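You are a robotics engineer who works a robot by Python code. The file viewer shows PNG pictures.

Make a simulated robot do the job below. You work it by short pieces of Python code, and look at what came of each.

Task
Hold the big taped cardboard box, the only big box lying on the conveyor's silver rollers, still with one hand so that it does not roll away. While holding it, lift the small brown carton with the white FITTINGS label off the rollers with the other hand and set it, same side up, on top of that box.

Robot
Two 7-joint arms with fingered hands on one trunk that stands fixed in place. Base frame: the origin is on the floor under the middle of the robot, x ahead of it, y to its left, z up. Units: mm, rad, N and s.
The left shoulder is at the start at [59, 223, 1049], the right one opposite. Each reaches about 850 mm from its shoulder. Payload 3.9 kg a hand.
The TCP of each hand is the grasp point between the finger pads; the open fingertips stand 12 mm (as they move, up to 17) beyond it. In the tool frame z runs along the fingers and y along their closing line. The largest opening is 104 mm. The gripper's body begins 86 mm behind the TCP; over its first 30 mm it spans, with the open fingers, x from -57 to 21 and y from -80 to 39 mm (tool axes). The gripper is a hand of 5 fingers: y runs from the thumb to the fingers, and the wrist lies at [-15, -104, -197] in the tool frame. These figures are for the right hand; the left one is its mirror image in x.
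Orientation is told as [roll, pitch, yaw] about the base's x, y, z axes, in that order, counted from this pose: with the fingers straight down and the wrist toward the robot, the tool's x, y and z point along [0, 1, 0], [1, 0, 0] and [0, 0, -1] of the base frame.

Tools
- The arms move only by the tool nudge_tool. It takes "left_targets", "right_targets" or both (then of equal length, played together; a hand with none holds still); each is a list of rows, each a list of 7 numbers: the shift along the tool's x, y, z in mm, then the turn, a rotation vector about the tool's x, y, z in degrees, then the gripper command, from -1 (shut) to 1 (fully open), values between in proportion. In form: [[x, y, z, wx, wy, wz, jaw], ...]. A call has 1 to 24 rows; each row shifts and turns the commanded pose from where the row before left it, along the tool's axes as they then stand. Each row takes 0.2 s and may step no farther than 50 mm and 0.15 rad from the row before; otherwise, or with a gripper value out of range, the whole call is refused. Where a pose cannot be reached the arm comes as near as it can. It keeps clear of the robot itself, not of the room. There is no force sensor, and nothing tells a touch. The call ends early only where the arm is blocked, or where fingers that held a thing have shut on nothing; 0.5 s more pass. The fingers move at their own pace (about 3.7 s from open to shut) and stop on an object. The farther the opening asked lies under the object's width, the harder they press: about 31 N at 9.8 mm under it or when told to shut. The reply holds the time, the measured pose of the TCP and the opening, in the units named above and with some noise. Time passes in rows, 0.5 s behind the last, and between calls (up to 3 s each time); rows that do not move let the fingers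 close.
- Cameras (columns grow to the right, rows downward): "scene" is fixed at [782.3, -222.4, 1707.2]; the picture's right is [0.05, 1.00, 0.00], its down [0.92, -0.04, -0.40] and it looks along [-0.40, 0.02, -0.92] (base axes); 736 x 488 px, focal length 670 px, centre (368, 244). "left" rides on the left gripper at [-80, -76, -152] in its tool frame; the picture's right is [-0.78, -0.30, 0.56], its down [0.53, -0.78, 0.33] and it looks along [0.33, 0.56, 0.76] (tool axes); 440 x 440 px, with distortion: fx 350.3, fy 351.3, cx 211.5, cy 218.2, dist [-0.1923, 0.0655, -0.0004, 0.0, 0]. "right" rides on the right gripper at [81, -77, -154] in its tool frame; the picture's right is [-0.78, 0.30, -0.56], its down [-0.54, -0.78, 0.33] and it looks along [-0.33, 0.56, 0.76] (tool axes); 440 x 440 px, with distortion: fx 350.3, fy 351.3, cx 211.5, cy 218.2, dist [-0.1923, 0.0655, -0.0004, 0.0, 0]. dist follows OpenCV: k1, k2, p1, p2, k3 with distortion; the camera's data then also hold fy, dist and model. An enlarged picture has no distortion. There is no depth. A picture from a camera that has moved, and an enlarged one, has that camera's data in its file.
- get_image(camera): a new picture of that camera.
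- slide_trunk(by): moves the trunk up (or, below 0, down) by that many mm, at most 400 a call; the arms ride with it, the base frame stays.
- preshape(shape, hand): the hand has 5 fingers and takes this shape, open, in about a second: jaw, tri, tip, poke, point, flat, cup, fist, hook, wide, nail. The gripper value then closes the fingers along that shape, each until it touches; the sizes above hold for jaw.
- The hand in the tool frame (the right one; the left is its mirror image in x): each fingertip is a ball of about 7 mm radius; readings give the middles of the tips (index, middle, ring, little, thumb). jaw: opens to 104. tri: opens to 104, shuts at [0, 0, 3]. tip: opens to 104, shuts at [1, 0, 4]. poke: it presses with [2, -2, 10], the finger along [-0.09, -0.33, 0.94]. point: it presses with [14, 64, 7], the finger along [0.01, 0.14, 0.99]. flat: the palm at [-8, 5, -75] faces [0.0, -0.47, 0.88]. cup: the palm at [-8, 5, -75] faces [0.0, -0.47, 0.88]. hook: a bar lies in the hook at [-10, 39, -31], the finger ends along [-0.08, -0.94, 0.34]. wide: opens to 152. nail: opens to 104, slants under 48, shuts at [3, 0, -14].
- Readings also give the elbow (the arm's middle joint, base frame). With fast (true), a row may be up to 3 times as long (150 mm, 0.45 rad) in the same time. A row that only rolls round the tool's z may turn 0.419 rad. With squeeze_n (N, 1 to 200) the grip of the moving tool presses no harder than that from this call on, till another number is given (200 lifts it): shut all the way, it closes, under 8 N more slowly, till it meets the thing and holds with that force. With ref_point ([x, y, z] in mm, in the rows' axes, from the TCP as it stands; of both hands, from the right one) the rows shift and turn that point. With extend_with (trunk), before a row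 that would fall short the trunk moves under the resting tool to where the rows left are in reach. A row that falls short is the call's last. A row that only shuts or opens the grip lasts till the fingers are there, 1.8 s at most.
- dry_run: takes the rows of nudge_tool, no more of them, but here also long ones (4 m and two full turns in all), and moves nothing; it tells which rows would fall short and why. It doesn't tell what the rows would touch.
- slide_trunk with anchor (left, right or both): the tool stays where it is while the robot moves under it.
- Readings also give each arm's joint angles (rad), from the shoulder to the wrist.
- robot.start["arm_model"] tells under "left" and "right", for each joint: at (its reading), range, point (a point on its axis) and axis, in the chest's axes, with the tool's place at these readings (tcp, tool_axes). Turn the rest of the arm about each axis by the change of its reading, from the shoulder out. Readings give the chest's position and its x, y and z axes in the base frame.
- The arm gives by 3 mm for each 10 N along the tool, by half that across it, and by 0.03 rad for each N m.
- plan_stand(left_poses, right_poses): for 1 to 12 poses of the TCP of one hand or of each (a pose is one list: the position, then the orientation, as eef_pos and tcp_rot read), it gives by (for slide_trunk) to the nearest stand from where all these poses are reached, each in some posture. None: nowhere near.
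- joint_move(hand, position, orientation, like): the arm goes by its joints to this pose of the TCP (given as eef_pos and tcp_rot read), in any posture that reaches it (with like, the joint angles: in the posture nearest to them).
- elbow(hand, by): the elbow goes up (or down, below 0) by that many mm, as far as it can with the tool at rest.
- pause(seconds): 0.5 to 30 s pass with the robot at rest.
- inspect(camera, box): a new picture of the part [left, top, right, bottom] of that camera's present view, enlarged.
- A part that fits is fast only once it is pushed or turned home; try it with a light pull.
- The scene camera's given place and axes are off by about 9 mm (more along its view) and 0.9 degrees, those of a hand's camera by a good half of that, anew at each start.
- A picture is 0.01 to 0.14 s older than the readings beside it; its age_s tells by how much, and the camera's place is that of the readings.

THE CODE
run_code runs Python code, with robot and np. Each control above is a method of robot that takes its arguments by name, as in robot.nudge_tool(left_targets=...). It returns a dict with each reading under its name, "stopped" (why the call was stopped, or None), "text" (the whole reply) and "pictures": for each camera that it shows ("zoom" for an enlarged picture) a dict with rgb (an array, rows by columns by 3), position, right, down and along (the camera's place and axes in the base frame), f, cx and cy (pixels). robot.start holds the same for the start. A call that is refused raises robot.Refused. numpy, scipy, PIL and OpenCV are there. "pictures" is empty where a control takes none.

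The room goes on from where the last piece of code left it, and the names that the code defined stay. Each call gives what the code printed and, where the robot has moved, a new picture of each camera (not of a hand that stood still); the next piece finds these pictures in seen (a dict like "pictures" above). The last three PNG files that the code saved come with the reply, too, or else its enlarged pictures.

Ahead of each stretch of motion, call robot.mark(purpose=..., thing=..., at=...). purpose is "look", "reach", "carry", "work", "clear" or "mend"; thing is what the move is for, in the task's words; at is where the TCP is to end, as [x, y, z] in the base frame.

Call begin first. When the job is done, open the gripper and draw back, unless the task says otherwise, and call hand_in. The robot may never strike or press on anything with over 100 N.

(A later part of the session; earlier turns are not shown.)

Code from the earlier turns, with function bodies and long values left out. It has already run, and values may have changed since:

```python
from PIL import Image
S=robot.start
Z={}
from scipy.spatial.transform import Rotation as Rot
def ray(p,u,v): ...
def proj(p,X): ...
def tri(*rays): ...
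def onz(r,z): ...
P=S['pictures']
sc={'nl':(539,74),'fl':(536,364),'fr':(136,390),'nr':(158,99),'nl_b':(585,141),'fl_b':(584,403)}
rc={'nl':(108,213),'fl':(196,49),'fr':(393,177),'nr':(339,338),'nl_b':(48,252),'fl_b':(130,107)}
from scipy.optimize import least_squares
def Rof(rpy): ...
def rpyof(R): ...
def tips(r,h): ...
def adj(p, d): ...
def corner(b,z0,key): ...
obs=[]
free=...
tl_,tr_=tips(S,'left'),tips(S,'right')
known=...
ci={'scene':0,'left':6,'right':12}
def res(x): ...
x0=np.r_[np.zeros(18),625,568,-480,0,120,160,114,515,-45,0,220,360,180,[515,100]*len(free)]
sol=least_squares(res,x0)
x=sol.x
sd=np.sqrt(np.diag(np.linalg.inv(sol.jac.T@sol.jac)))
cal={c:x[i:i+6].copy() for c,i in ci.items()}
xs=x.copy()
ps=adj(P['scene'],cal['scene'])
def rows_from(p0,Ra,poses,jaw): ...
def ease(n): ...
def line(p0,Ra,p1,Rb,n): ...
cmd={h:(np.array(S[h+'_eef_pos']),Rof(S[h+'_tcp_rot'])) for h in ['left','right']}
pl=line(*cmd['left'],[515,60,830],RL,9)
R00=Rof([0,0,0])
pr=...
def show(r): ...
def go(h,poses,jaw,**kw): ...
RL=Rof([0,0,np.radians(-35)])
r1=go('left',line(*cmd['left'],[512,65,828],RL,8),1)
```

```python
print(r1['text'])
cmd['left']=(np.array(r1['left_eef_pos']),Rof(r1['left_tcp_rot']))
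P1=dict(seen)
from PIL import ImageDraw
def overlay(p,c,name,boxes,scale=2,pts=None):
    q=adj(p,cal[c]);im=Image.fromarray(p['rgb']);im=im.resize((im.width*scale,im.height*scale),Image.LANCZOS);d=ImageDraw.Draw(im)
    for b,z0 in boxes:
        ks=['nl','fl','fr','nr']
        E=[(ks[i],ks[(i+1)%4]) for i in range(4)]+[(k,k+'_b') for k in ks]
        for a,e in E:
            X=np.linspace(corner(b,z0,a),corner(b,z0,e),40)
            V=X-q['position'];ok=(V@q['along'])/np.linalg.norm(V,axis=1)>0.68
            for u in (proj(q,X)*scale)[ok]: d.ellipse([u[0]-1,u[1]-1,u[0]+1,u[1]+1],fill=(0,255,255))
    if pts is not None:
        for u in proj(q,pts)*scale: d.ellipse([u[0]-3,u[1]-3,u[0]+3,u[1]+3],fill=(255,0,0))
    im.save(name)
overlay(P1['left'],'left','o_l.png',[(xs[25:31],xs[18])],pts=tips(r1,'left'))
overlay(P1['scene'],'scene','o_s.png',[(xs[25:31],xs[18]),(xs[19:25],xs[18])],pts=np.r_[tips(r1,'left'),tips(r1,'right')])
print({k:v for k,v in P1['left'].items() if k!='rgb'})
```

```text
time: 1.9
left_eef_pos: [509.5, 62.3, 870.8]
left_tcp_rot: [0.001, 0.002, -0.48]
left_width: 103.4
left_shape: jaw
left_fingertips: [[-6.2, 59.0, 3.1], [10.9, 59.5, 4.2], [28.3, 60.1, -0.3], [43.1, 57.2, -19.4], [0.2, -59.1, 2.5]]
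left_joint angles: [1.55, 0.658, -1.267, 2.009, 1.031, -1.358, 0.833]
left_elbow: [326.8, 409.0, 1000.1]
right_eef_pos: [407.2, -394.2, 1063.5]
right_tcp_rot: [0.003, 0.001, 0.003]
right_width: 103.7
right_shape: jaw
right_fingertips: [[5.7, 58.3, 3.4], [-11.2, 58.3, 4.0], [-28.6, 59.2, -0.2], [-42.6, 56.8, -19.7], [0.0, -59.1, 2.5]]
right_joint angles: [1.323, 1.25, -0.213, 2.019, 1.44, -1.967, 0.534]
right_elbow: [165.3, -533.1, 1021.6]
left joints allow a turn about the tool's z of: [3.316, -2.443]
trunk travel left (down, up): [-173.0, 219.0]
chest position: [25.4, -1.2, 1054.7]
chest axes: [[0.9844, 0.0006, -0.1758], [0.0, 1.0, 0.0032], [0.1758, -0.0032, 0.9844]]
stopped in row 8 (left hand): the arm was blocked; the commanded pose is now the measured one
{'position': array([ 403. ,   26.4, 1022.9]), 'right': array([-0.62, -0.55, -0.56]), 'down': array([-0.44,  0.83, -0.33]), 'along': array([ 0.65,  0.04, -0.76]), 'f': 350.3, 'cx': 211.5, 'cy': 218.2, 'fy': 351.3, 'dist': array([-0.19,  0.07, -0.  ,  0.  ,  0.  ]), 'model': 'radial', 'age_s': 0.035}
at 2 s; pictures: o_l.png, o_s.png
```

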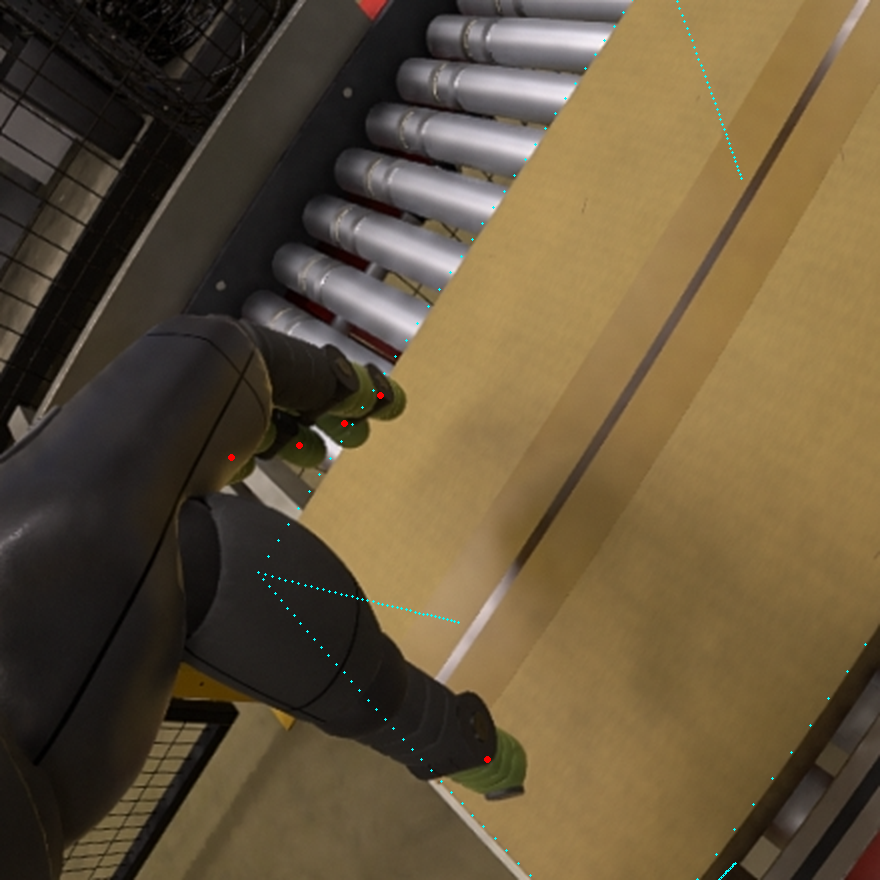

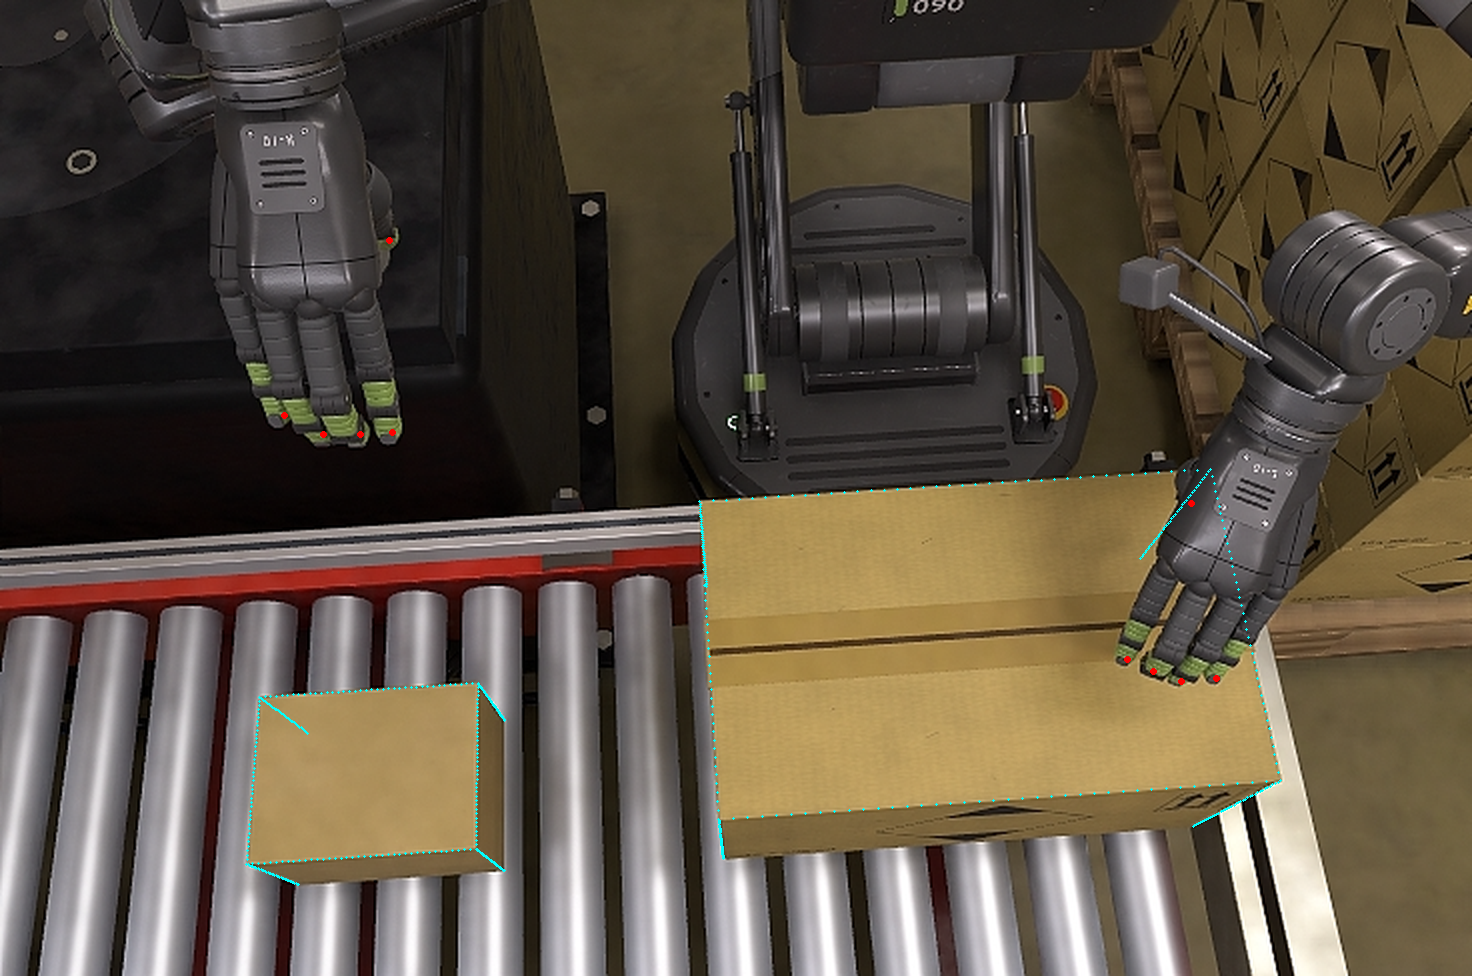

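```python
Z['st']=robot.inspect(camera='scene',box=[520,0,736,170])['pictures']['zoom']
Z['st2']=robot.inspect(camera='scene',box=[520,170,736,340])['pictures']['zoom']
for k in ['st','st2']:
    p=Z[k];print(k,p['f'],p['cx'],p['cy'])
    a=(255*(p['rgb']/255.)**0.7).astype(np.uint8)
    im=Image.fromarray(a); im.resize((im.width*2,im.height*2),Image.LANCZOS).save(f'z_{k}.png')
a=np.concatenate([P['scene']['rgb'][:340,520:],P1['scene']['rgb'][:340,520:]],1)
Image.fromarray(a).resize((a.shape[1]*3,a.shape[0]*3),Image.LANCZOS).save('cmp.png')
```

```text
st 1924.4 -320.4 700.4
st2 1924.4 -320.4 212.4
at 2 s; pictures: z_st.png, z_st2.png, cmp.png
```

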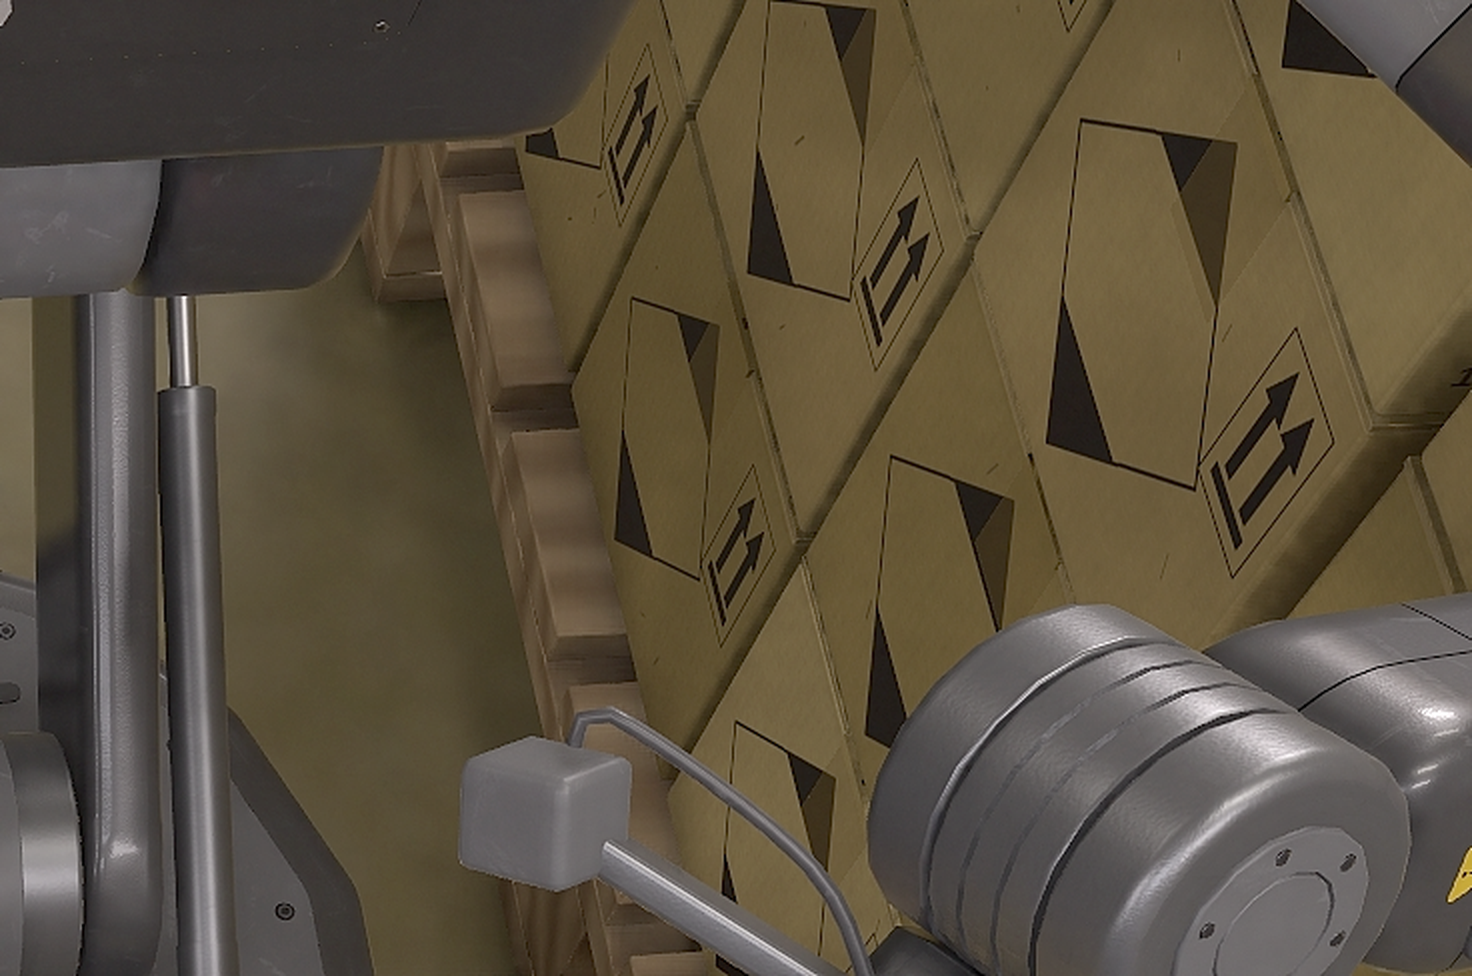

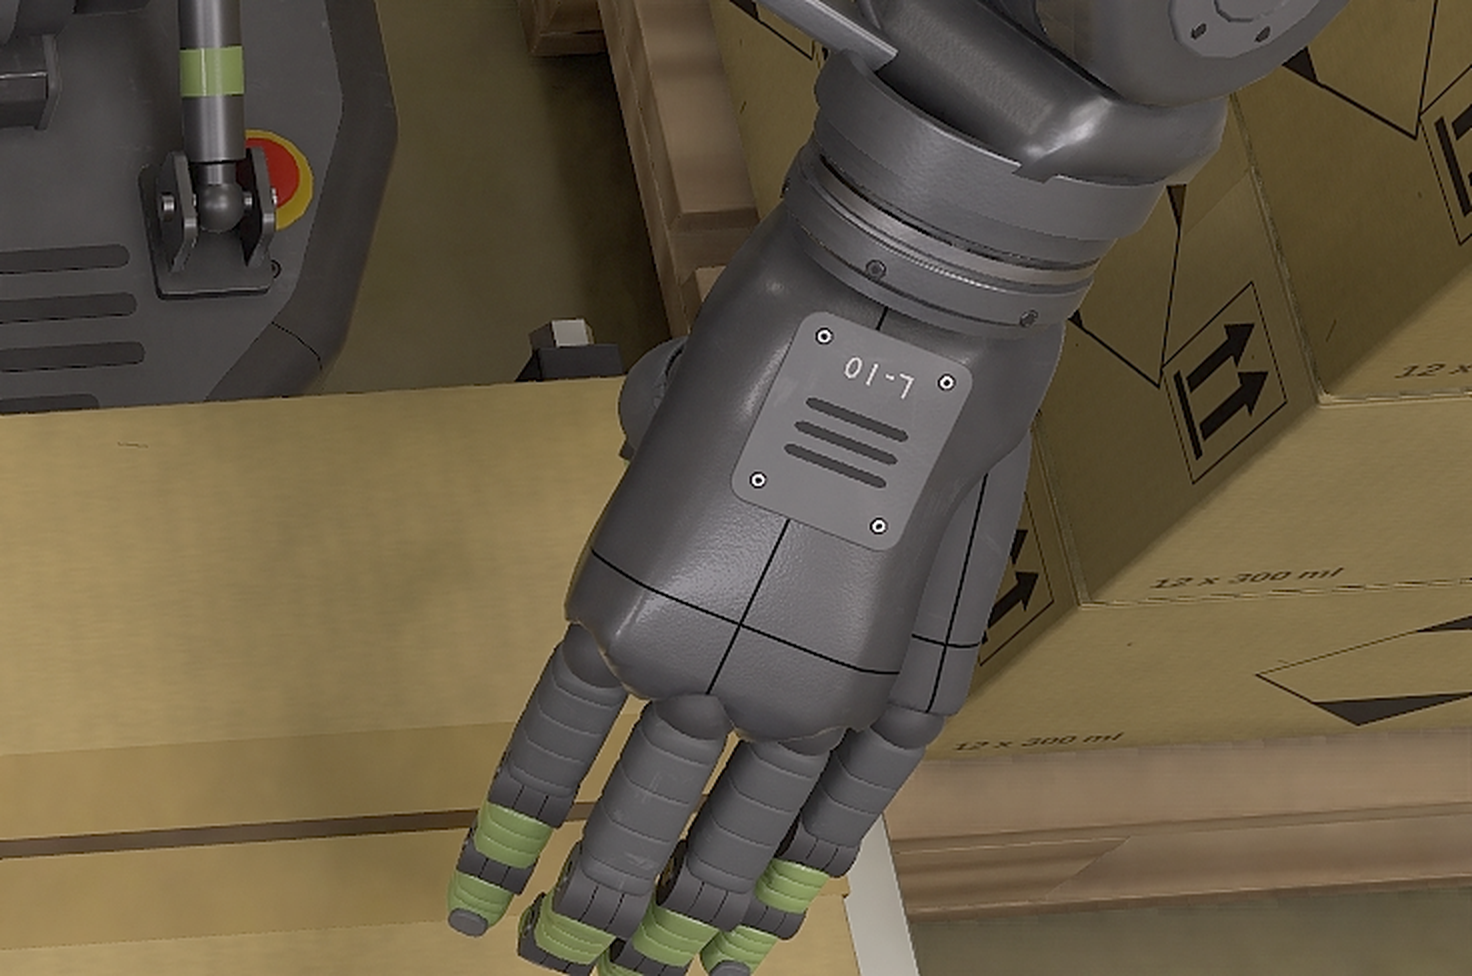

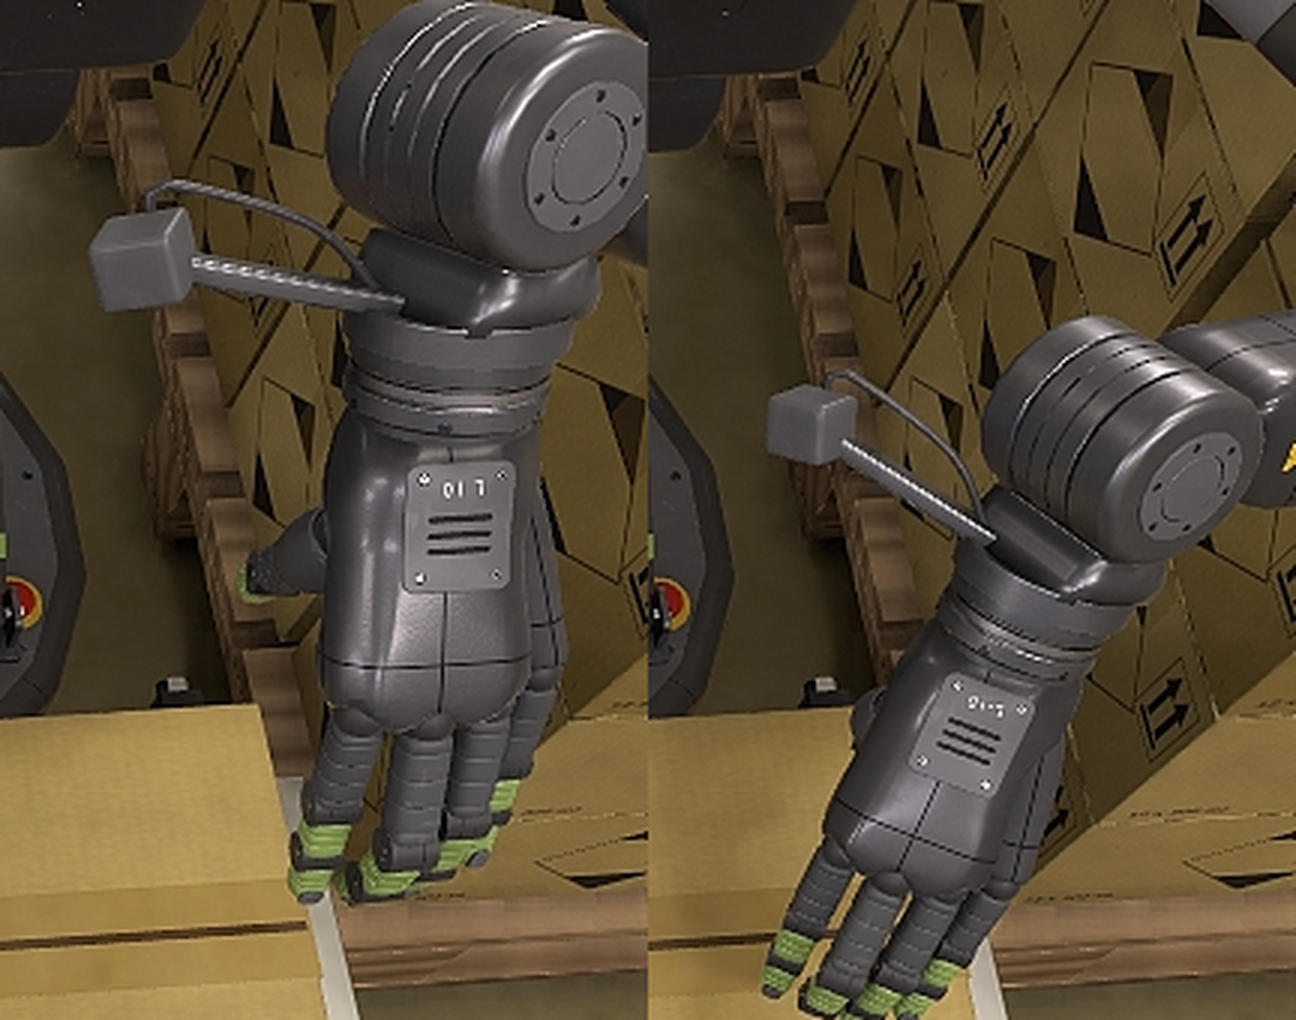

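```python
a=adj(Z['st'],cal['scene']);b=adj(Z['st2'],cal['scene'])
def ony(r,y):
    o,d=r;return o+d*(y-o[1])/d[1]
print('floor',onz(ray(a,378/2,303/2),0),onz(ray(b,530/2,53/2),0),onz(ray(b,920/2,920/2),0),onz(ray(b,1470/2,885/2),0))
for z in (130,144,160):
    print(z,'stack bottom',onz(ray(a,575/2,385/2),z),onz(ray(a,668/2,790/2),z),onz(ray(b,920/2,765/2),z),onz(ray(b,1470/2,728/2),z),'pallet top',onz(ray(a,460/2,195/2),z),onz(ray(b,900/2,843/2),z))
yy=onz(ray(a,668/2,790/2),144)[1]
for p,u in [(a,(805,545)),(a,(690,110)),(a,(972,240)),(a,(1370,425)),(a,(1410,460)),(b,(1080,603)),(b,(1320,398)),(b,(1470,270))]:
    print(u,ony(ray(p,u[0]/2,u[1]/2),yy))
AM=S['arm_model']
def fk(h,q,r):
    m=AM[h];T=np.eye(4);pts=[]
    for i in range(7):
        p=np.array(m['point'][i]);ax=np.array(m['axis'][i]);ax=ax/np.linalg.norm(ax)
        pts.append(T[:3,:3]@p+T[:3,3])
        Ri=Rot.from_rotvec(ax*(q[i]-m['at'][i])).as_matrix();Ti=np.eye(4);Ti[:3,:3]=Ri;Ti[:3,3]=p-Ri@p;T=T@Ti
    pts.append(T[:3,:3]@np.array(m['tcp'])+T[:3,3])
    C=np.array(r['chest axes']).T
    return np.array(pts)@C.T+r['chest position'],C@T[:3,:3]@np.array(m['tool_axes']).T
print(fk('left',S['left_joint angles'],S)[0])
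print(fk('left',r1['left_joint angles'],r1))
```

```text
floor [-551.87  397.06    0.  ] [-105.55  398.89    0.  ] [344.14 494.16  -0.  ] [343.67 744.81   0.  ]
130 stack bottom [-393.43  437.8   130.  ] [-159.65  438.34  130.  ] [310.69 453.56 130.  ] [309.19 689.01 130.  ] pallet top [-513.87  401.59  130.  ] [343.98 437.72 130.  ]
144 stack bottom [-382.92  431.85  144.  ] [-151.24  432.38  144.  ] [314.87 447.47 144.  ] [313.39 680.79 144.  ] pallet top [-502.28  395.96  144.  ] [347.86 431.77 144.  ]
160 stack bottom [-370.91  425.04  160.  ] [-141.63  425.57  160.  ] [319.64 440.5  160.  ] [318.17 671.4  160.  ] pallet top [-489.03  389.52  160.  ] [352.29 424.96 160.  ]
(805, 545) [-152.65  432.38  333.44]
(690, 110) [-390.26  432.38  327.92]
(972, 240) [-156.03  432.38  521.16]
(1370, 425) [ 72.56 432.38 709.2 ]
(1410, 460) [ 95.29 432.38 722.02]
(1080, 603) [316.68 432.38 345.57]
(1320, 398) [317.36 432.38 537.65]
(1470, 270) [317.74 432.38 635.2 ]
[[  58.1   153.8  1048.47]
 [  58.1   223.3  1048.47]
 [ 146.    266.37 1057.23]
 [ 358.25  350.57 1086.58]
 [ 384.6   265.64 1129.78]
 [ 399.79   77.89 1212.2 ]
 [ 432.88   77.77 1168.31]
 [ 504.25   62.43 1015.07]]
(array([[  63.14,  153.92, 1048.66],
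       [  63.12,  223.42, 1048.79],
       [ 139.4 ,  283.53, 1033.77],
       [ 329.97,  408.79, 1002.27],
       [ 372.79,  322.12, 1022.95],
       [ 422.49,  128.13, 1069.51],
       [ 451.78,  112.78, 1025.61],
       [ 508.01,   66.48,  872.3 ]]), array([[ 0.46,  0.89,  0.  ],
       [ 0.89, -0.46,  0.  ],
       [ 0.  ,  0.  , -1.  ]]))
at 2 s; pictures: none, as the robot has not moved
```

```python
Z['pd']=robot.inspect(camera='scene',box=[0,0,330,300])['pictures']['zoom']
Z['pd2']=robot.inspect(camera='scene',box=[0,0,150,120])['pictures']['zoom']
Z['rn2']=robot.inspect(camera='right',box=[0,260,220,440])['pictures']['zoom']
for k in ['pd','pd2','rn2']:
    p=Z[k];print(k,p['f'],p['cx'],p['cy'])
    a=(255*(p['rgb']/255.)**0.55).astype(np.uint8)
    im=Image.fromarray(a); im.resize((im.width*2,im.height*2),Image.LANCZOS).save(f'z_{k}.png')
```

```text
pd 1090.5 598.6 396.9
pd2 2726.2 1496.5 992.3
rn2 612.6 423.9 -25.5
at 2 s; pictures: z_pd.png, z_pd2.png, z_rn2.png
```

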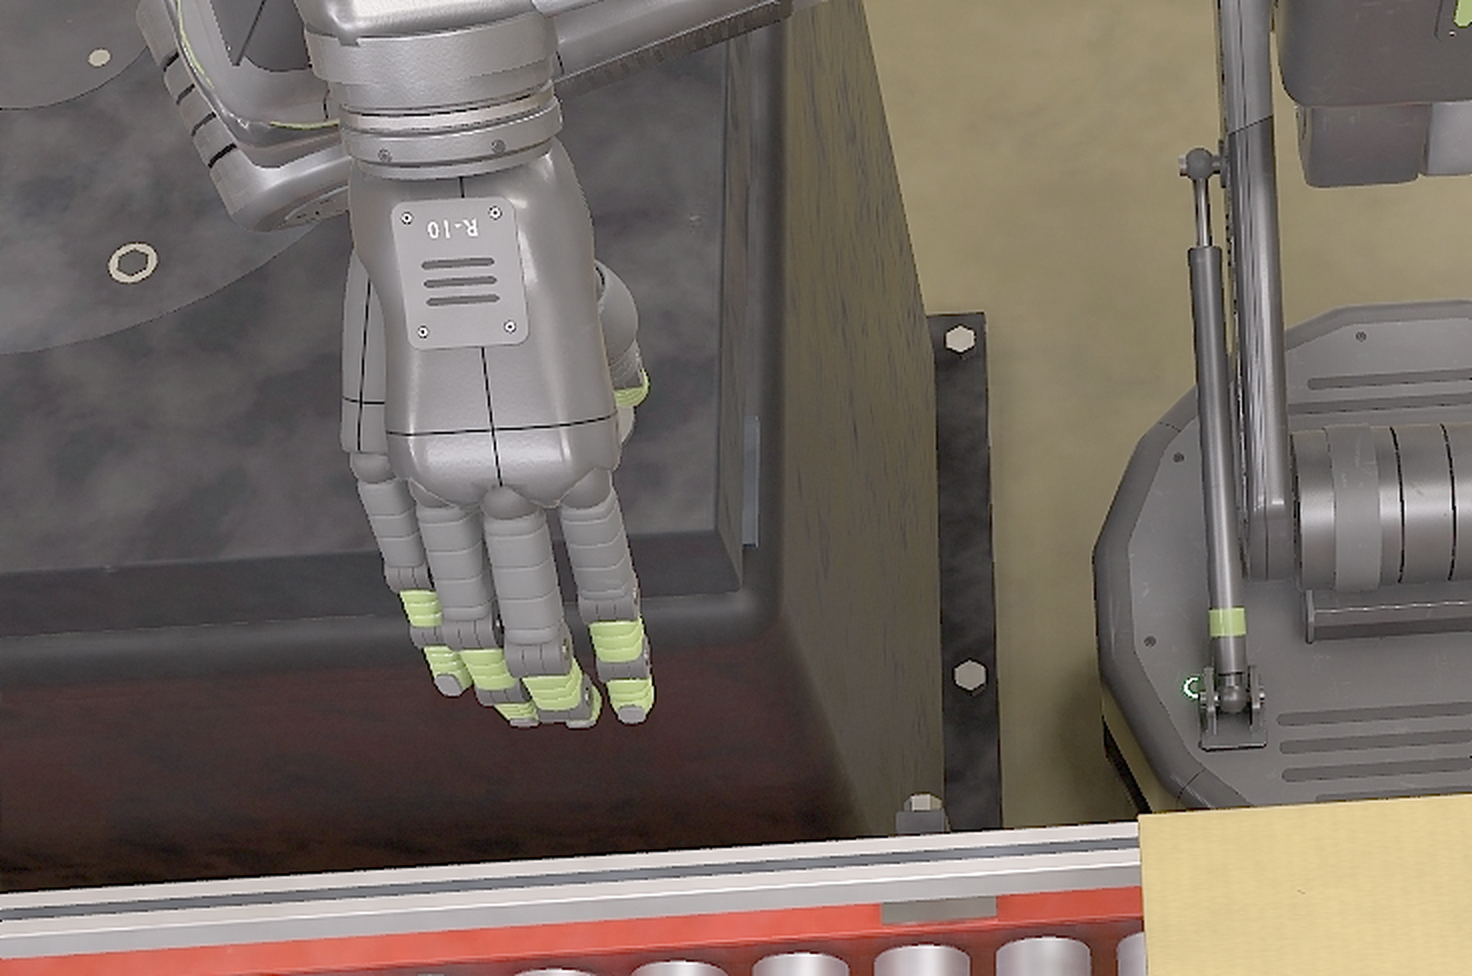

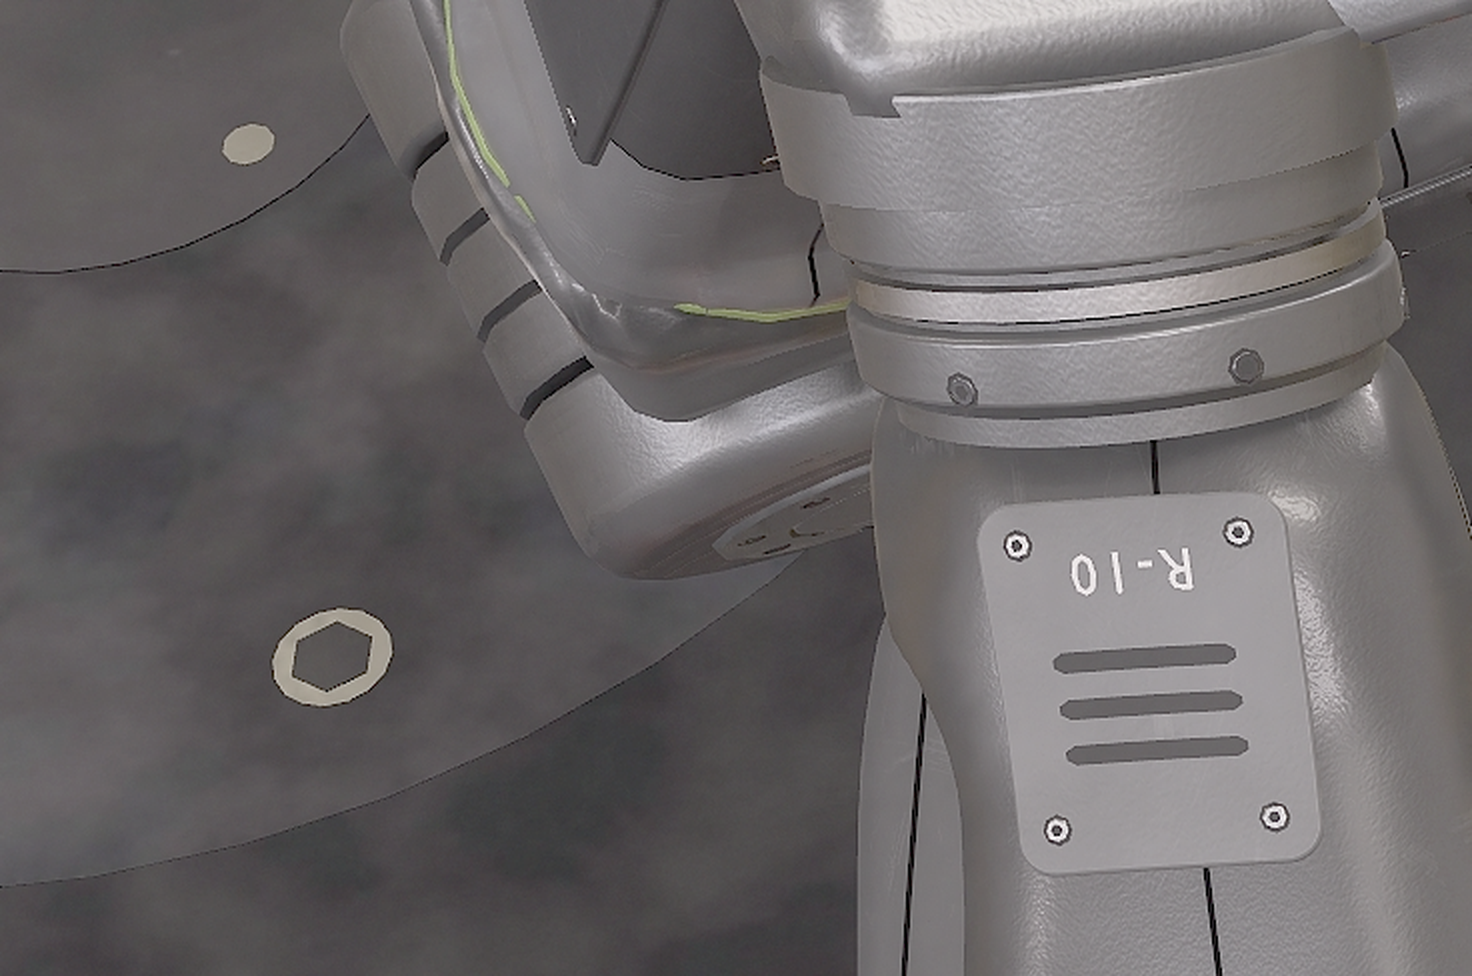

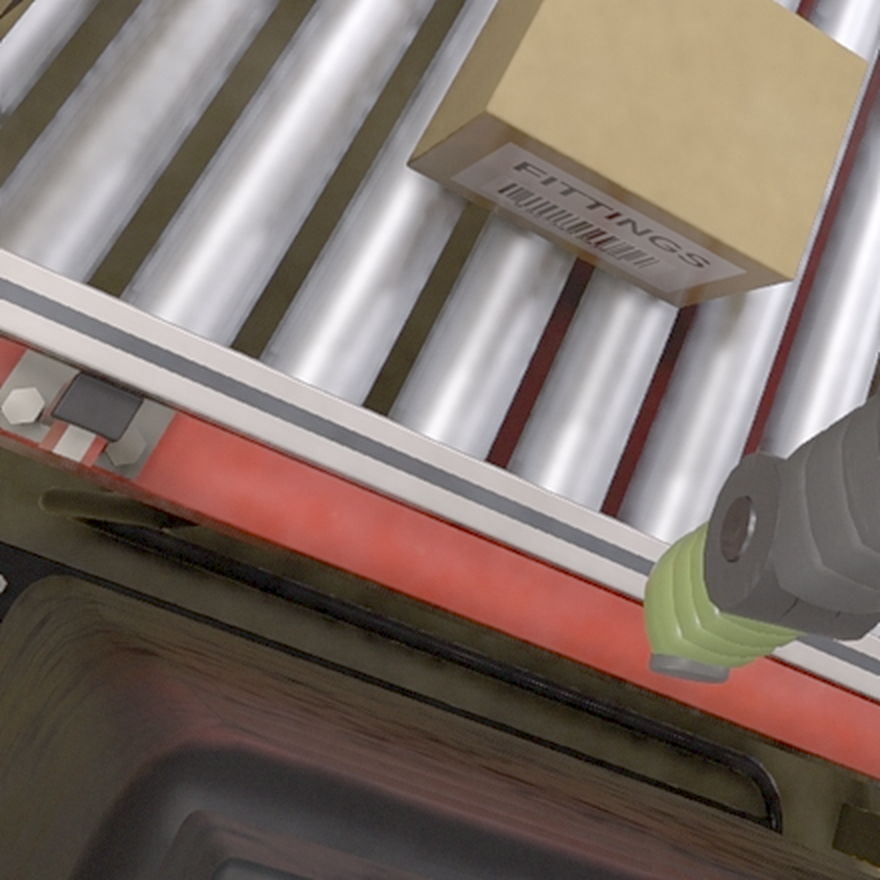

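```python
a=adj(Z['pd'],cal['scene']);b=adj(Z['rn2'],cal['right'])
print('pedestal top corner',tri(ray(a,712/2,530/2),ray(b,225/2,862/2)))
print('bracket',tri(ray(a,920/2,822/2),ray(b,97/2,408/2)))
def plane(p,u,v):
    o,d1=ray(p,*u);_,d2=ray(p,*v);n=np.cross(d1,d2);return n,n@o
n1,c1=plane(a,(0,915/2),(1130/2,842/2));n2,c2=plane(b,(0,288/2),(640/2,568/2))
print('rail',np.linalg.solve(np.array([n1,n2,[0,1,0]]),[c1,c2,-480]))
def sim(h,r,poses,q=None):
    q=np.array(r[h+'_joint angles'],float) if q is None else q.copy()
    off=np.array(r[h+'_eef_pos'])-fk(h,r[h+'_joint angles'],r)[0][-1]
    out=[]
    for p,R in poses:
        for it in range(30):
            pts,Rc=fk(h,q,r)
            e=np.r_[(p-off-pts[-1])/300,Rot.from_matrix(R@Rc.T).as_rotvec()]
            if np.linalg.norm(e)<1e-4:break
            J=np.zeros((6,7))
            for i in range(7):
                q2=q.copy();q2[i]+=1e-4;p2,R2=fk(h,q2,r)
                J[:,i]=np.r_[(p2[-1]-pts[-1])/300,Rot.from_matrix(R2@Rc.T).as_rotvec()]/1e-4
            dq=np.linalg.pinv(J)@e;q+=dq*min(1,0.05/np.abs(dq).max())
        out.append((q.copy(),fk(h,q,r)[0]))
    return out
def stackdist(pts):
    X=np.concatenate([np.linspace(pts[i],pts[i+1],20) for i in range(1,6)])
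    return np.hypot(np.maximum(X[:,0]-317,0),np.maximum(432-X[:,1],0)).min()
c0=(np.array(S['left_eef_pos']),Rof(S['left_tcp_rot']))
o=sim('left',S,line(*c0,*cmd['left'],8));print('check',o[-1][0],o[-1][1][3],stackdist(o[-1][1]),stackdist(fk('left',r1['left_joint angles'],r1)[0]))
for tgt,yaw in [([550,75,808],0),([550,75,808],-10),([550,65,808],-10),([550,80,808],10)]:
    o=sim('left',r1,line(*cmd['left'],tgt,Rof([0,0,np.radians(yaw)]),6))
    print(tgt,yaw,o[-1][0],o[-1][1][3],[round(stackdist(p)) for q,p in o])
cmd['right']=(np.array(r1['right_eef_pos']),Rof(r1['right_tcp_rot']))
W=[cmd['right'][0],[570,-477,790],[570,-477,700],[570,-477,930],[518,-110,930],[518,-110,885],[518,-110,980]]
pp=[]
for i in range(len(W)-1): pp+=line(W[i],R00,W[i+1],R00,4)
for (q,p),w in zip(sim('right',r1,pp)[3::4],W[1:]): print(w,q,p[3])
```

```text
pedestal top corner (array([ 278.76, -413.95,  849.08]), [0.3, 0.3])
bracket (array([ 362.65, -341.95,  702.87]), [0.3, 0.3])
rail [ 383.64 -480.    709.43]
check [ 1.53  0.64 -1.24  1.98  1.02 -1.37  0.81] [327.23 403.93 996.69] 29.87549177408205 26.588796772066562
[550, 75, 808] 0 [ 1.46  0.55 -1.35  1.88  0.74 -1.51  1.27] [342.38 377.43 971.12] [29, 34, 41, 50, 57, 60]
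[550, 75, 808] -10 [ 1.45  0.59 -1.34  1.88  0.79 -1.39  1.09] [334.76 390.92 972.03] [28, 30, 34, 39, 43, 45]
[550, 65, 808] -10 [ 1.46  0.57 -1.35  1.87  0.78 -1.4   1.1 ] [339.51 382.74 971.57] [29, 33, 39, 46, 52, 54]
[550, 80, 808] 10 [ 1.46  0.51 -1.36  1.86  0.71 -1.63  1.42] [348.02 366.28 970.32] [29, 36, 46, 58, 68, 73]
[570, -477, 790] [ 0.75  1.06 -0.32  1.52  1.04 -1.2   0.12] [ 169.16 -505.04  918.58]
[570, -477, 700] [ 0.62  0.99 -0.35  1.43  0.98 -1.    0.08] [ 160.48 -491.88  887.45]
[570, -477, 930] [ 1.12  1.06 -0.35  1.5   1.08 -1.53  0.11] [ 209.71 -504.25  964.64]
[518, -110, 930] [ 1.32  0.43 -0.77  2.01  0.72 -2.01  0.97] [ 346.08 -345.93  936.35]
[518, -110, 885] [ 1.22  0.46 -0.81  2.04  0.65 -1.93  0.98] [ 329.63 -356.07  910.53]
[518, -110, 980] [ 1.44  0.39 -0.72  1.96  0.78 -2.09  0.96] [ 361.66 -333.58  968.66]
at 2 s; pictures: none, as the robot has not moved
```

```python
print('side face at floor',onz(ray(a,938/2,500/2),15))
ys=onz(ray(a,938/2,500/2),15)[1]
print('top of side face',ony(ray(a,782/2,560/2),ys))
def peddist(pts):
    X=np.concatenate([np.linspace(pts[i],pts[i+1],20) for i in range(1,6)])
    return np.sqrt(np.maximum(X[:,0]-295,0)**2+np.maximum(X[:,1]+398,0)**2+np.maximum(X[:,2]-852,0)**2).min()
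def raised(r,dz,h,q,pose):
    for z in np.linspace(0,dz,5):
        rr=dict(r);rr['chest position']=np.array(r['chest position'])+[0,0,z];rr[h+'_eef_pos']=np.array(r[h+'_eef_pos'])+[0,0,z]
        q=sim(h,rr,[pose],q)[-1][0]
    return rr,q
for dz in [0,100,140,170]:
    print('dz',dz)
    for tgt,yaw in [([555,70,808],0),([555,70,808],-10),([555,65,808],-15)]:
        Rl=Rof([0,0,np.radians(yaw)]);mid=np.array([tgt[0],tgt[1],871.])
        o=sim('left',r1,line(*cmd['left'],mid,Rl,4))
        rr,q=raised(r1,dz,'left',o[-1][0],(mid,Rl))
        o2=sim('left',rr,line(mid,Rl,tgt,Rl,3),q)
        print('  L',tgt,yaw,o2[-1][0],o2[-1][1][3],[round(stackdist(p)) for q,p in o+o2])
    rr,q=raised(r1,dz,'right',np.array(r1['right_joint angles']),cmd['right'])
    for (q,p),w in zip(sim('right',rr,pp,q)[3::4],W[1:]): print('  R',w,q,p[3],round(peddist(p)))
```

```text
side face at floor [-233.17 -404.28   15.  ]
top of side face [ 232.33 -404.28  738.18]
dz 0
  L [555, 70, 808] 0 [ 1.48  0.53 -1.37  1.85  0.75 -1.5   1.27] [346.11 372.43 974.99] [33, 48, 64, 72, 70, 68, 66]
  L [555, 70, 808] -10 [ 1.47  0.58 -1.35  1.86  0.79 -1.38  1.09] [338.53 385.68 974.24] [31, 41, 52, 57, 55, 52, 51]
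  L [555, 65, 808] -15 [ 1.46  0.58 -1.35  1.85  0.82 -1.33  1.  ] [337.39 387.38 973.75] [31, 40, 50, 55, 53, 50, 49]
  R [570, -477, 790] [ 0.75  1.06 -0.32  1.52  1.04 -1.2   0.12] [ 169.18 -505.    918.5 ] 67
  R [570, -477, 700] [ 0.62  0.99 -0.35  1.43  0.98 -1.    0.08] [ 160.48 -491.84  887.38] 32
  R [570, -477, 930] [ 1.12  1.06 -0.35  1.5   1.08 -1.53  0.11] [ 209.74 -504.22  964.59] 113
  R [518, -110, 930] [ 1.32  0.43 -0.77  2.01  0.72 -2.01  0.97] [ 346.08 -345.88  936.3 ] 111
  R [518, -110, 885] [ 1.22  0.46 -0.81  2.04  0.65 -1.93  0.98] [ 329.63 -356.03  910.47] 80
  R [518, -110, 980] [ 1.44  0.39 -0.72  1.96  0.78 -2.09  0.96] [ 361.66 -333.53  968.62] 148
dz 100
  L [555, 70, 808] 0 [ 1.32  0.52 -1.47  1.76  0.56 -1.33  1.33] [ 332.15  367.91 1028.44] [33, 48, 64, 72, 64, 65, 66]
  L [555, 70, 808] -10 [ 1.3   0.56 -1.45  1.77  0.6  -1.21  1.14] [ 324.54  380.62 1027.61] [31, 41, 52, 57, 50, 51, 52]
  L [555, 65, 808] -15 [ 1.3   0.56 -1.44  1.76  0.63 -1.16  1.04] [ 323.33  382.13 1026.98] [31, 40, 50, 55, 48, 49, 50]
  R [570, -477, 790] [ 0.56  0.84 -0.14  1.41  0.86 -1.1  -0.03] [ 163.67 -465.2   951.02] 99
  R [570, -477, 700] [ 0.52  0.74 -0.18  1.21  0.84 -0.9  -0.15] [ 165.14 -440.78  924.94] 54
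  R [570, -477, 930] [ 0.78  0.95 -0.13  1.54  0.94 -1.41  0.05] [ 189.54 -486.89  999.9 ] 148
  R [518, -110, 930] [ 0.97  0.37 -0.68  2.05  0.4  -1.9   0.81] [ 294.71 -328.05  940.65] 113
  R [518, -110, 885] [ 0.87  0.4  -0.72  2.03  0.34 -1.79  0.82] [ 272.2  -336.46  922.02] 93
  R [518, -110, 980] [ 1.08  0.33 -0.63  2.04  0.46 -2.02  0.8 ] [ 319.79 -316.43  966.18] 142
dz 140
  L [555, 70, 808] 0 [ 1.26  0.5  -1.51  1.69  0.49 -1.26  1.35] [ 326.3   362.72 1050.7 ] [33, 48, 64, 72, 65, 68, 70]
  L [555, 70, 808] -10 [ 1.24  0.54 -1.48  1.7   0.53 -1.14  1.16] [ 318.78  375.21 1049.74] [31, 41, 52, 57, 51, 54, 57]
  L [555, 65, 808] -15 [ 1.24  0.55 -1.47  1.69  0.56 -1.09  1.06] [ 317.54  376.63 1049.03] [31, 40, 50, 55, 50, 53, 55]
  R [570, -477, 790] [ 0.53  0.77 -0.11  1.33  0.82 -1.03 -0.1 ] [ 163.44 -448.67  972.14] 116
  R [570, -477, 700] [ 0.53  0.66 -0.15  1.08  0.83 -0.82 -0.25] [ 172.23 -421.68  950.88] 68
  R [570, -477, 930] [ 0.69  0.89 -0.08  1.52  0.89 -1.35  0.01] [ 182.13 -476.62 1017.48] 165
  R [518, -110, 930] [ 0.83  0.33 -0.64  2.03  0.28 -1.83  0.74] [ 267.22 -318.28  949.39] 126
  R [518, -110, 885] [ 0.75  0.36 -0.68  1.99  0.23 -1.7   0.75] [ 244.32 -325.23  934.27] 110
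  R [518, -110, 980] [ 0.94  0.3  -0.6   2.05  0.34 -1.96  0.73] [ 294.23 -307.82  971.04] 149
dz 170
  L [555, 70, 808] 0 [ 1.21  0.48 -1.53  1.64  0.44 -1.2   1.36] [ 321.87  357.38 1067.67] [33, 48, 64, 72, 68, 72, 75]
  L [555, 70, 808] -10 [ 1.2   0.52 -1.5   1.64  0.48 -1.08  1.17] [ 314.46  369.71 1066.6 ] [31, 41, 52, 57, 54, 59, 62]
  L [555, 65, 808] -15 [ 1.19  0.53 -1.49  1.63  0.51 -1.03  1.07] [ 313.21  371.06 1065.83] [31, 40, 50, 55, 53, 58, 61]
  R [570, -477, 790] [ 0.52  0.72 -0.1   1.26  0.8  -0.98 -0.16] [ 164.79 -436.65  990.82] 128
  R [570, -477, 700] [ 0.55  0.61 -0.14  0.97  0.84 -0.76 -0.35] [ 180.82 -407.97  973.98] 80
  R [570, -477, 930] [ 0.63  0.85 -0.06  1.5   0.86 -1.3  -0.02] [ 177.02 -468.41 1032.6 ] 181
  R [518, -110, 930] [ 0.74  0.31 -0.61  2.01  0.2  -1.76  0.69] [ 245.43 -309.77  959.33] 139
  R [518, -110, 885] [ 0.66  0.32 -0.64  1.95  0.15 -1.63  0.7 ] [ 223.15 -315.44  946.85] 126
  R [518, -110, 980] [ 0.84  0.27 -0.58  2.04  0.25 -1.9   0.67] [ 272.87 -300.49  977.83] 159
at 2 s; pictures: none, as the robot has not moved
```

```python
Z['l1']=robot.inspect(camera='left',box=[130,0,440,310])['pictures']['zoom']
Z['l2']=robot.inspect(camera='left',box=[200,200,440,440])['pictures']['zoom']
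for k in ['l1','l2']:
    overlay(Z[k],'left',f'z_{k}.png',[])
for k,u in {'a':(296,323),'b':(361,368),'c':(291,117),'d':(374,69)}.items():
    X=onz(ray(adj(Z['sb'],cal['scene']),*u),802.5);print(k,X,proj(adj(Z['l1'],cal['left']),X)*2,proj(adj(Z['l2'],cal['left']),X)*2)
```

```text
a [584.71 -88.5  802.5 ] [[431.82 322.72]] [[ 306.62 -322.57]]
b [615.11 -51.76 802.5 ] [[309.21 391.14]] [[ 150.47 -235.42]]
c [447.39 -75.51 802.5 ] [[855.52 494.75]] [[ 846.26 -103.46]]
d [416.59 -15.78 802.5 ] [[852.41 776.56]] [[842.28 255.45]]
at 2 s; pictures: z_l1.png, z_l2.png
```

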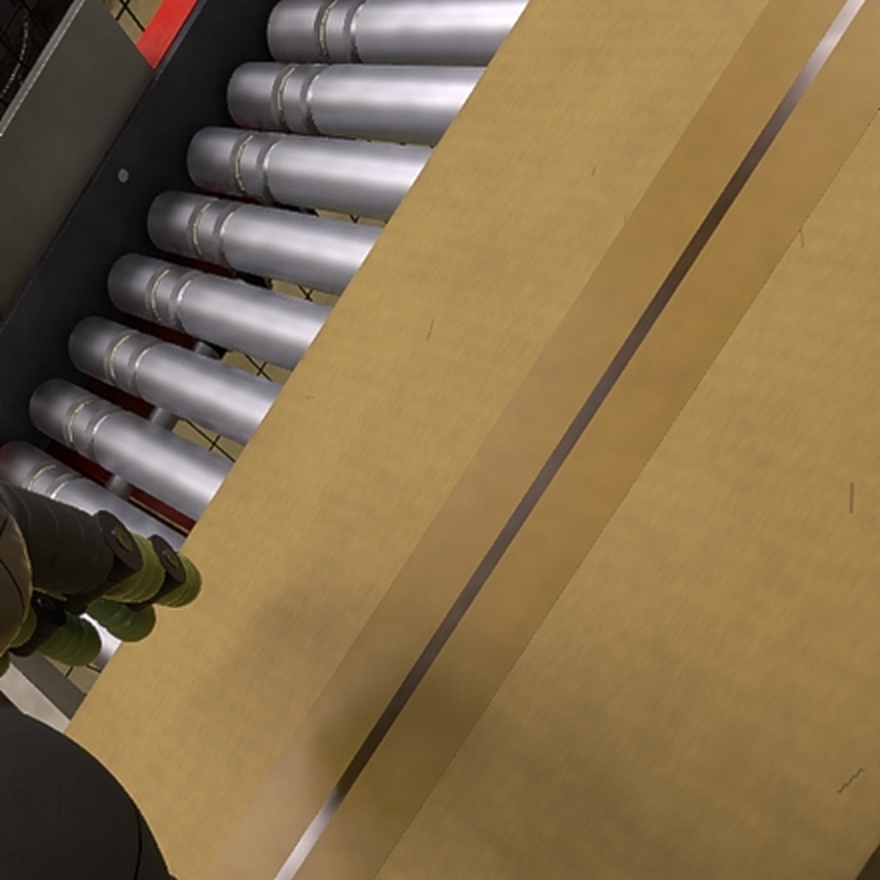

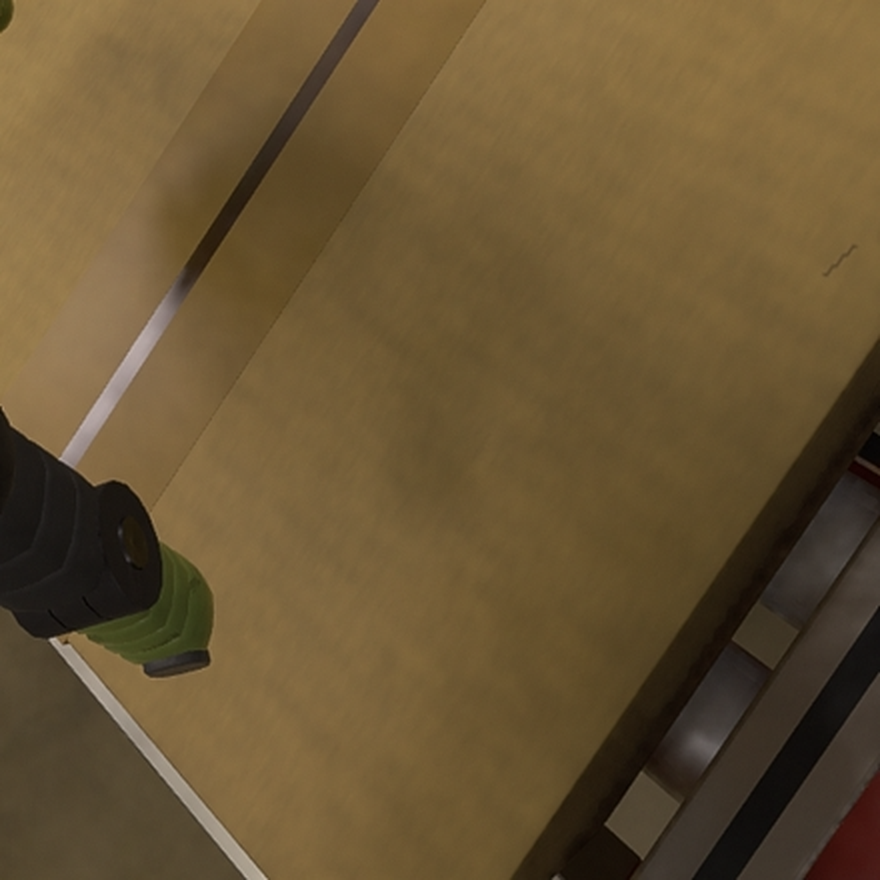

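```python
free['scr'].append(('left',Z['l2'],(840/2,260/2)))
free['a']=[('scene',Z['sb'],(296,323)),('left',Z['l1'],(430/2,330/2))]
free['b']=[('scene',Z['sb'],(361,368)),('left',Z['l1'],(309/2,398/2))]
free['c']=[('scene',Z['sb'],(291,117)),('left',Z['l1'],(851/2,498/2))]
sol=least_squares(res,np.r_[xs,585,-88,615,-52,447,-75]);x=sol.x
sd=np.sqrt(np.diag(np.linalg.inv(sol.jac.T@sol.jac)))
for n,a_,b_ in [('scene',0,6),('left',6,12),('right',12,18),('z0',18,19),('carton',19,25),('box',25,31)]: print(n,x[a_:b_],sd[a_:b_])
xs=x.copy();cal={c:x[i:i+6].copy() for c,i in ci.items()}
ztop=x[18]+x[30];print('top',ztop,sol.cost)
assert abs(ztop-802)<4
RL=Rof([0,0,np.radians(-9)])
tg=np.array([550,66,ztop+10.5-3.5])
p0,Ra=cmd['left'];w=Rot.from_matrix(Ra.T@RL).as_rotvec()
sh=[0.12,0.40,0.70,0.92,1,1,1,1];zz=[869,862,850,837,825,tg[2]+9,tg[2]+3.5,tg[2]]
pl=[(np.r_[p0[:2]+(tg[:2]-p0[:2])*s,z],Ra@Rot.from_rotvec(w*s).as_matrix()) for s,z in zip(sh,zz)]
print([round(stackdist(p)) for q,p in sim('left',r1,pl)])
d=robot.dry_run(left_targets=rows_from(*cmd['left'],pl,1))['text'];print(d)
assert d.startswith('every row')
robot.mark(purpose='reach',thing='big taped cardboard box',at=[float(v) for v in tg])
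r2=go('left',pl,1)
```

```text
scene [-2.38  0.81 20.78 -0.63 -0.06  0.85] [2.33 2.06 1.52 0.16 0.16 0.1 ]
left [  1.11  -1.64 -14.4   -0.02   0.05   0.32] [1.29 1.32 1.41 0.18 0.18 0.16]
right [-0.19 -0.63  2.6  -0.22  0.11 -0.02] [1.25 1.32 1.36 0.18 0.14 0.14]
z0 [612.01] [2.99]
carton [ 570.9  -483.61    0.15  118.76  159.37  117.34] [1.15 1.44 0.18 0.64 0.79 1.26]
box [518.59 -48.61   0.26 224.42 369.49 188.12] [0.85 0.79 0.14 0.81 1.11 1.84]
top 800.1291740133933 14.772974027730998
[30, 38, 47, 54, 56, 55, 55, 54]
every row is in reach
left fingertips at the last pose, as now bent (base frame): [[606.0, 51.0, 804.0], [609.0, 67.0, 803.0], [613.0, 84.0, 807.0], [613.0, 99.0, 826.0], [491.0, 76.0, 805.0]]
stopped None t 4.2
left [551.3, 64.0, 809.5] [0.002, -0.013, -0.16] w 103.0 cmd [550.    66.   807.13] q [1.449, 0.548, -1.342, 1.855, 0.764, -1.405, 1.112] elbow [336.6, 376.9, 968.2]
   tips [[-6.2, 59.0, 3.1], [10.3, 58.7, 3.2], [28.3, 60.1, -0.3], [43.1, 57.2, -19.4], [0.2, -59.1, 2.5]]
right [405.1, -396.5, 1063.8] [0.003, 0.001, 0.001] w 103.7 cmd [ 407.2 -394.2 1063.5] q [1.316, 1.248, -0.218, 2.005, 1.431, -1.96, 0.524] elbow [165.3, -533.1, 1021.6]
   tips [[5.7, 58.3, 3.4], [-11.2, 58.3, 4.0], [-28.6, 59.2, -0.2], [-42.6, 56.8, -19.7], [0.0, -59.1, 2.5]]
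chest [20.8, -1.4, 1053.3]
at 4 s; pictures: scene, left
```

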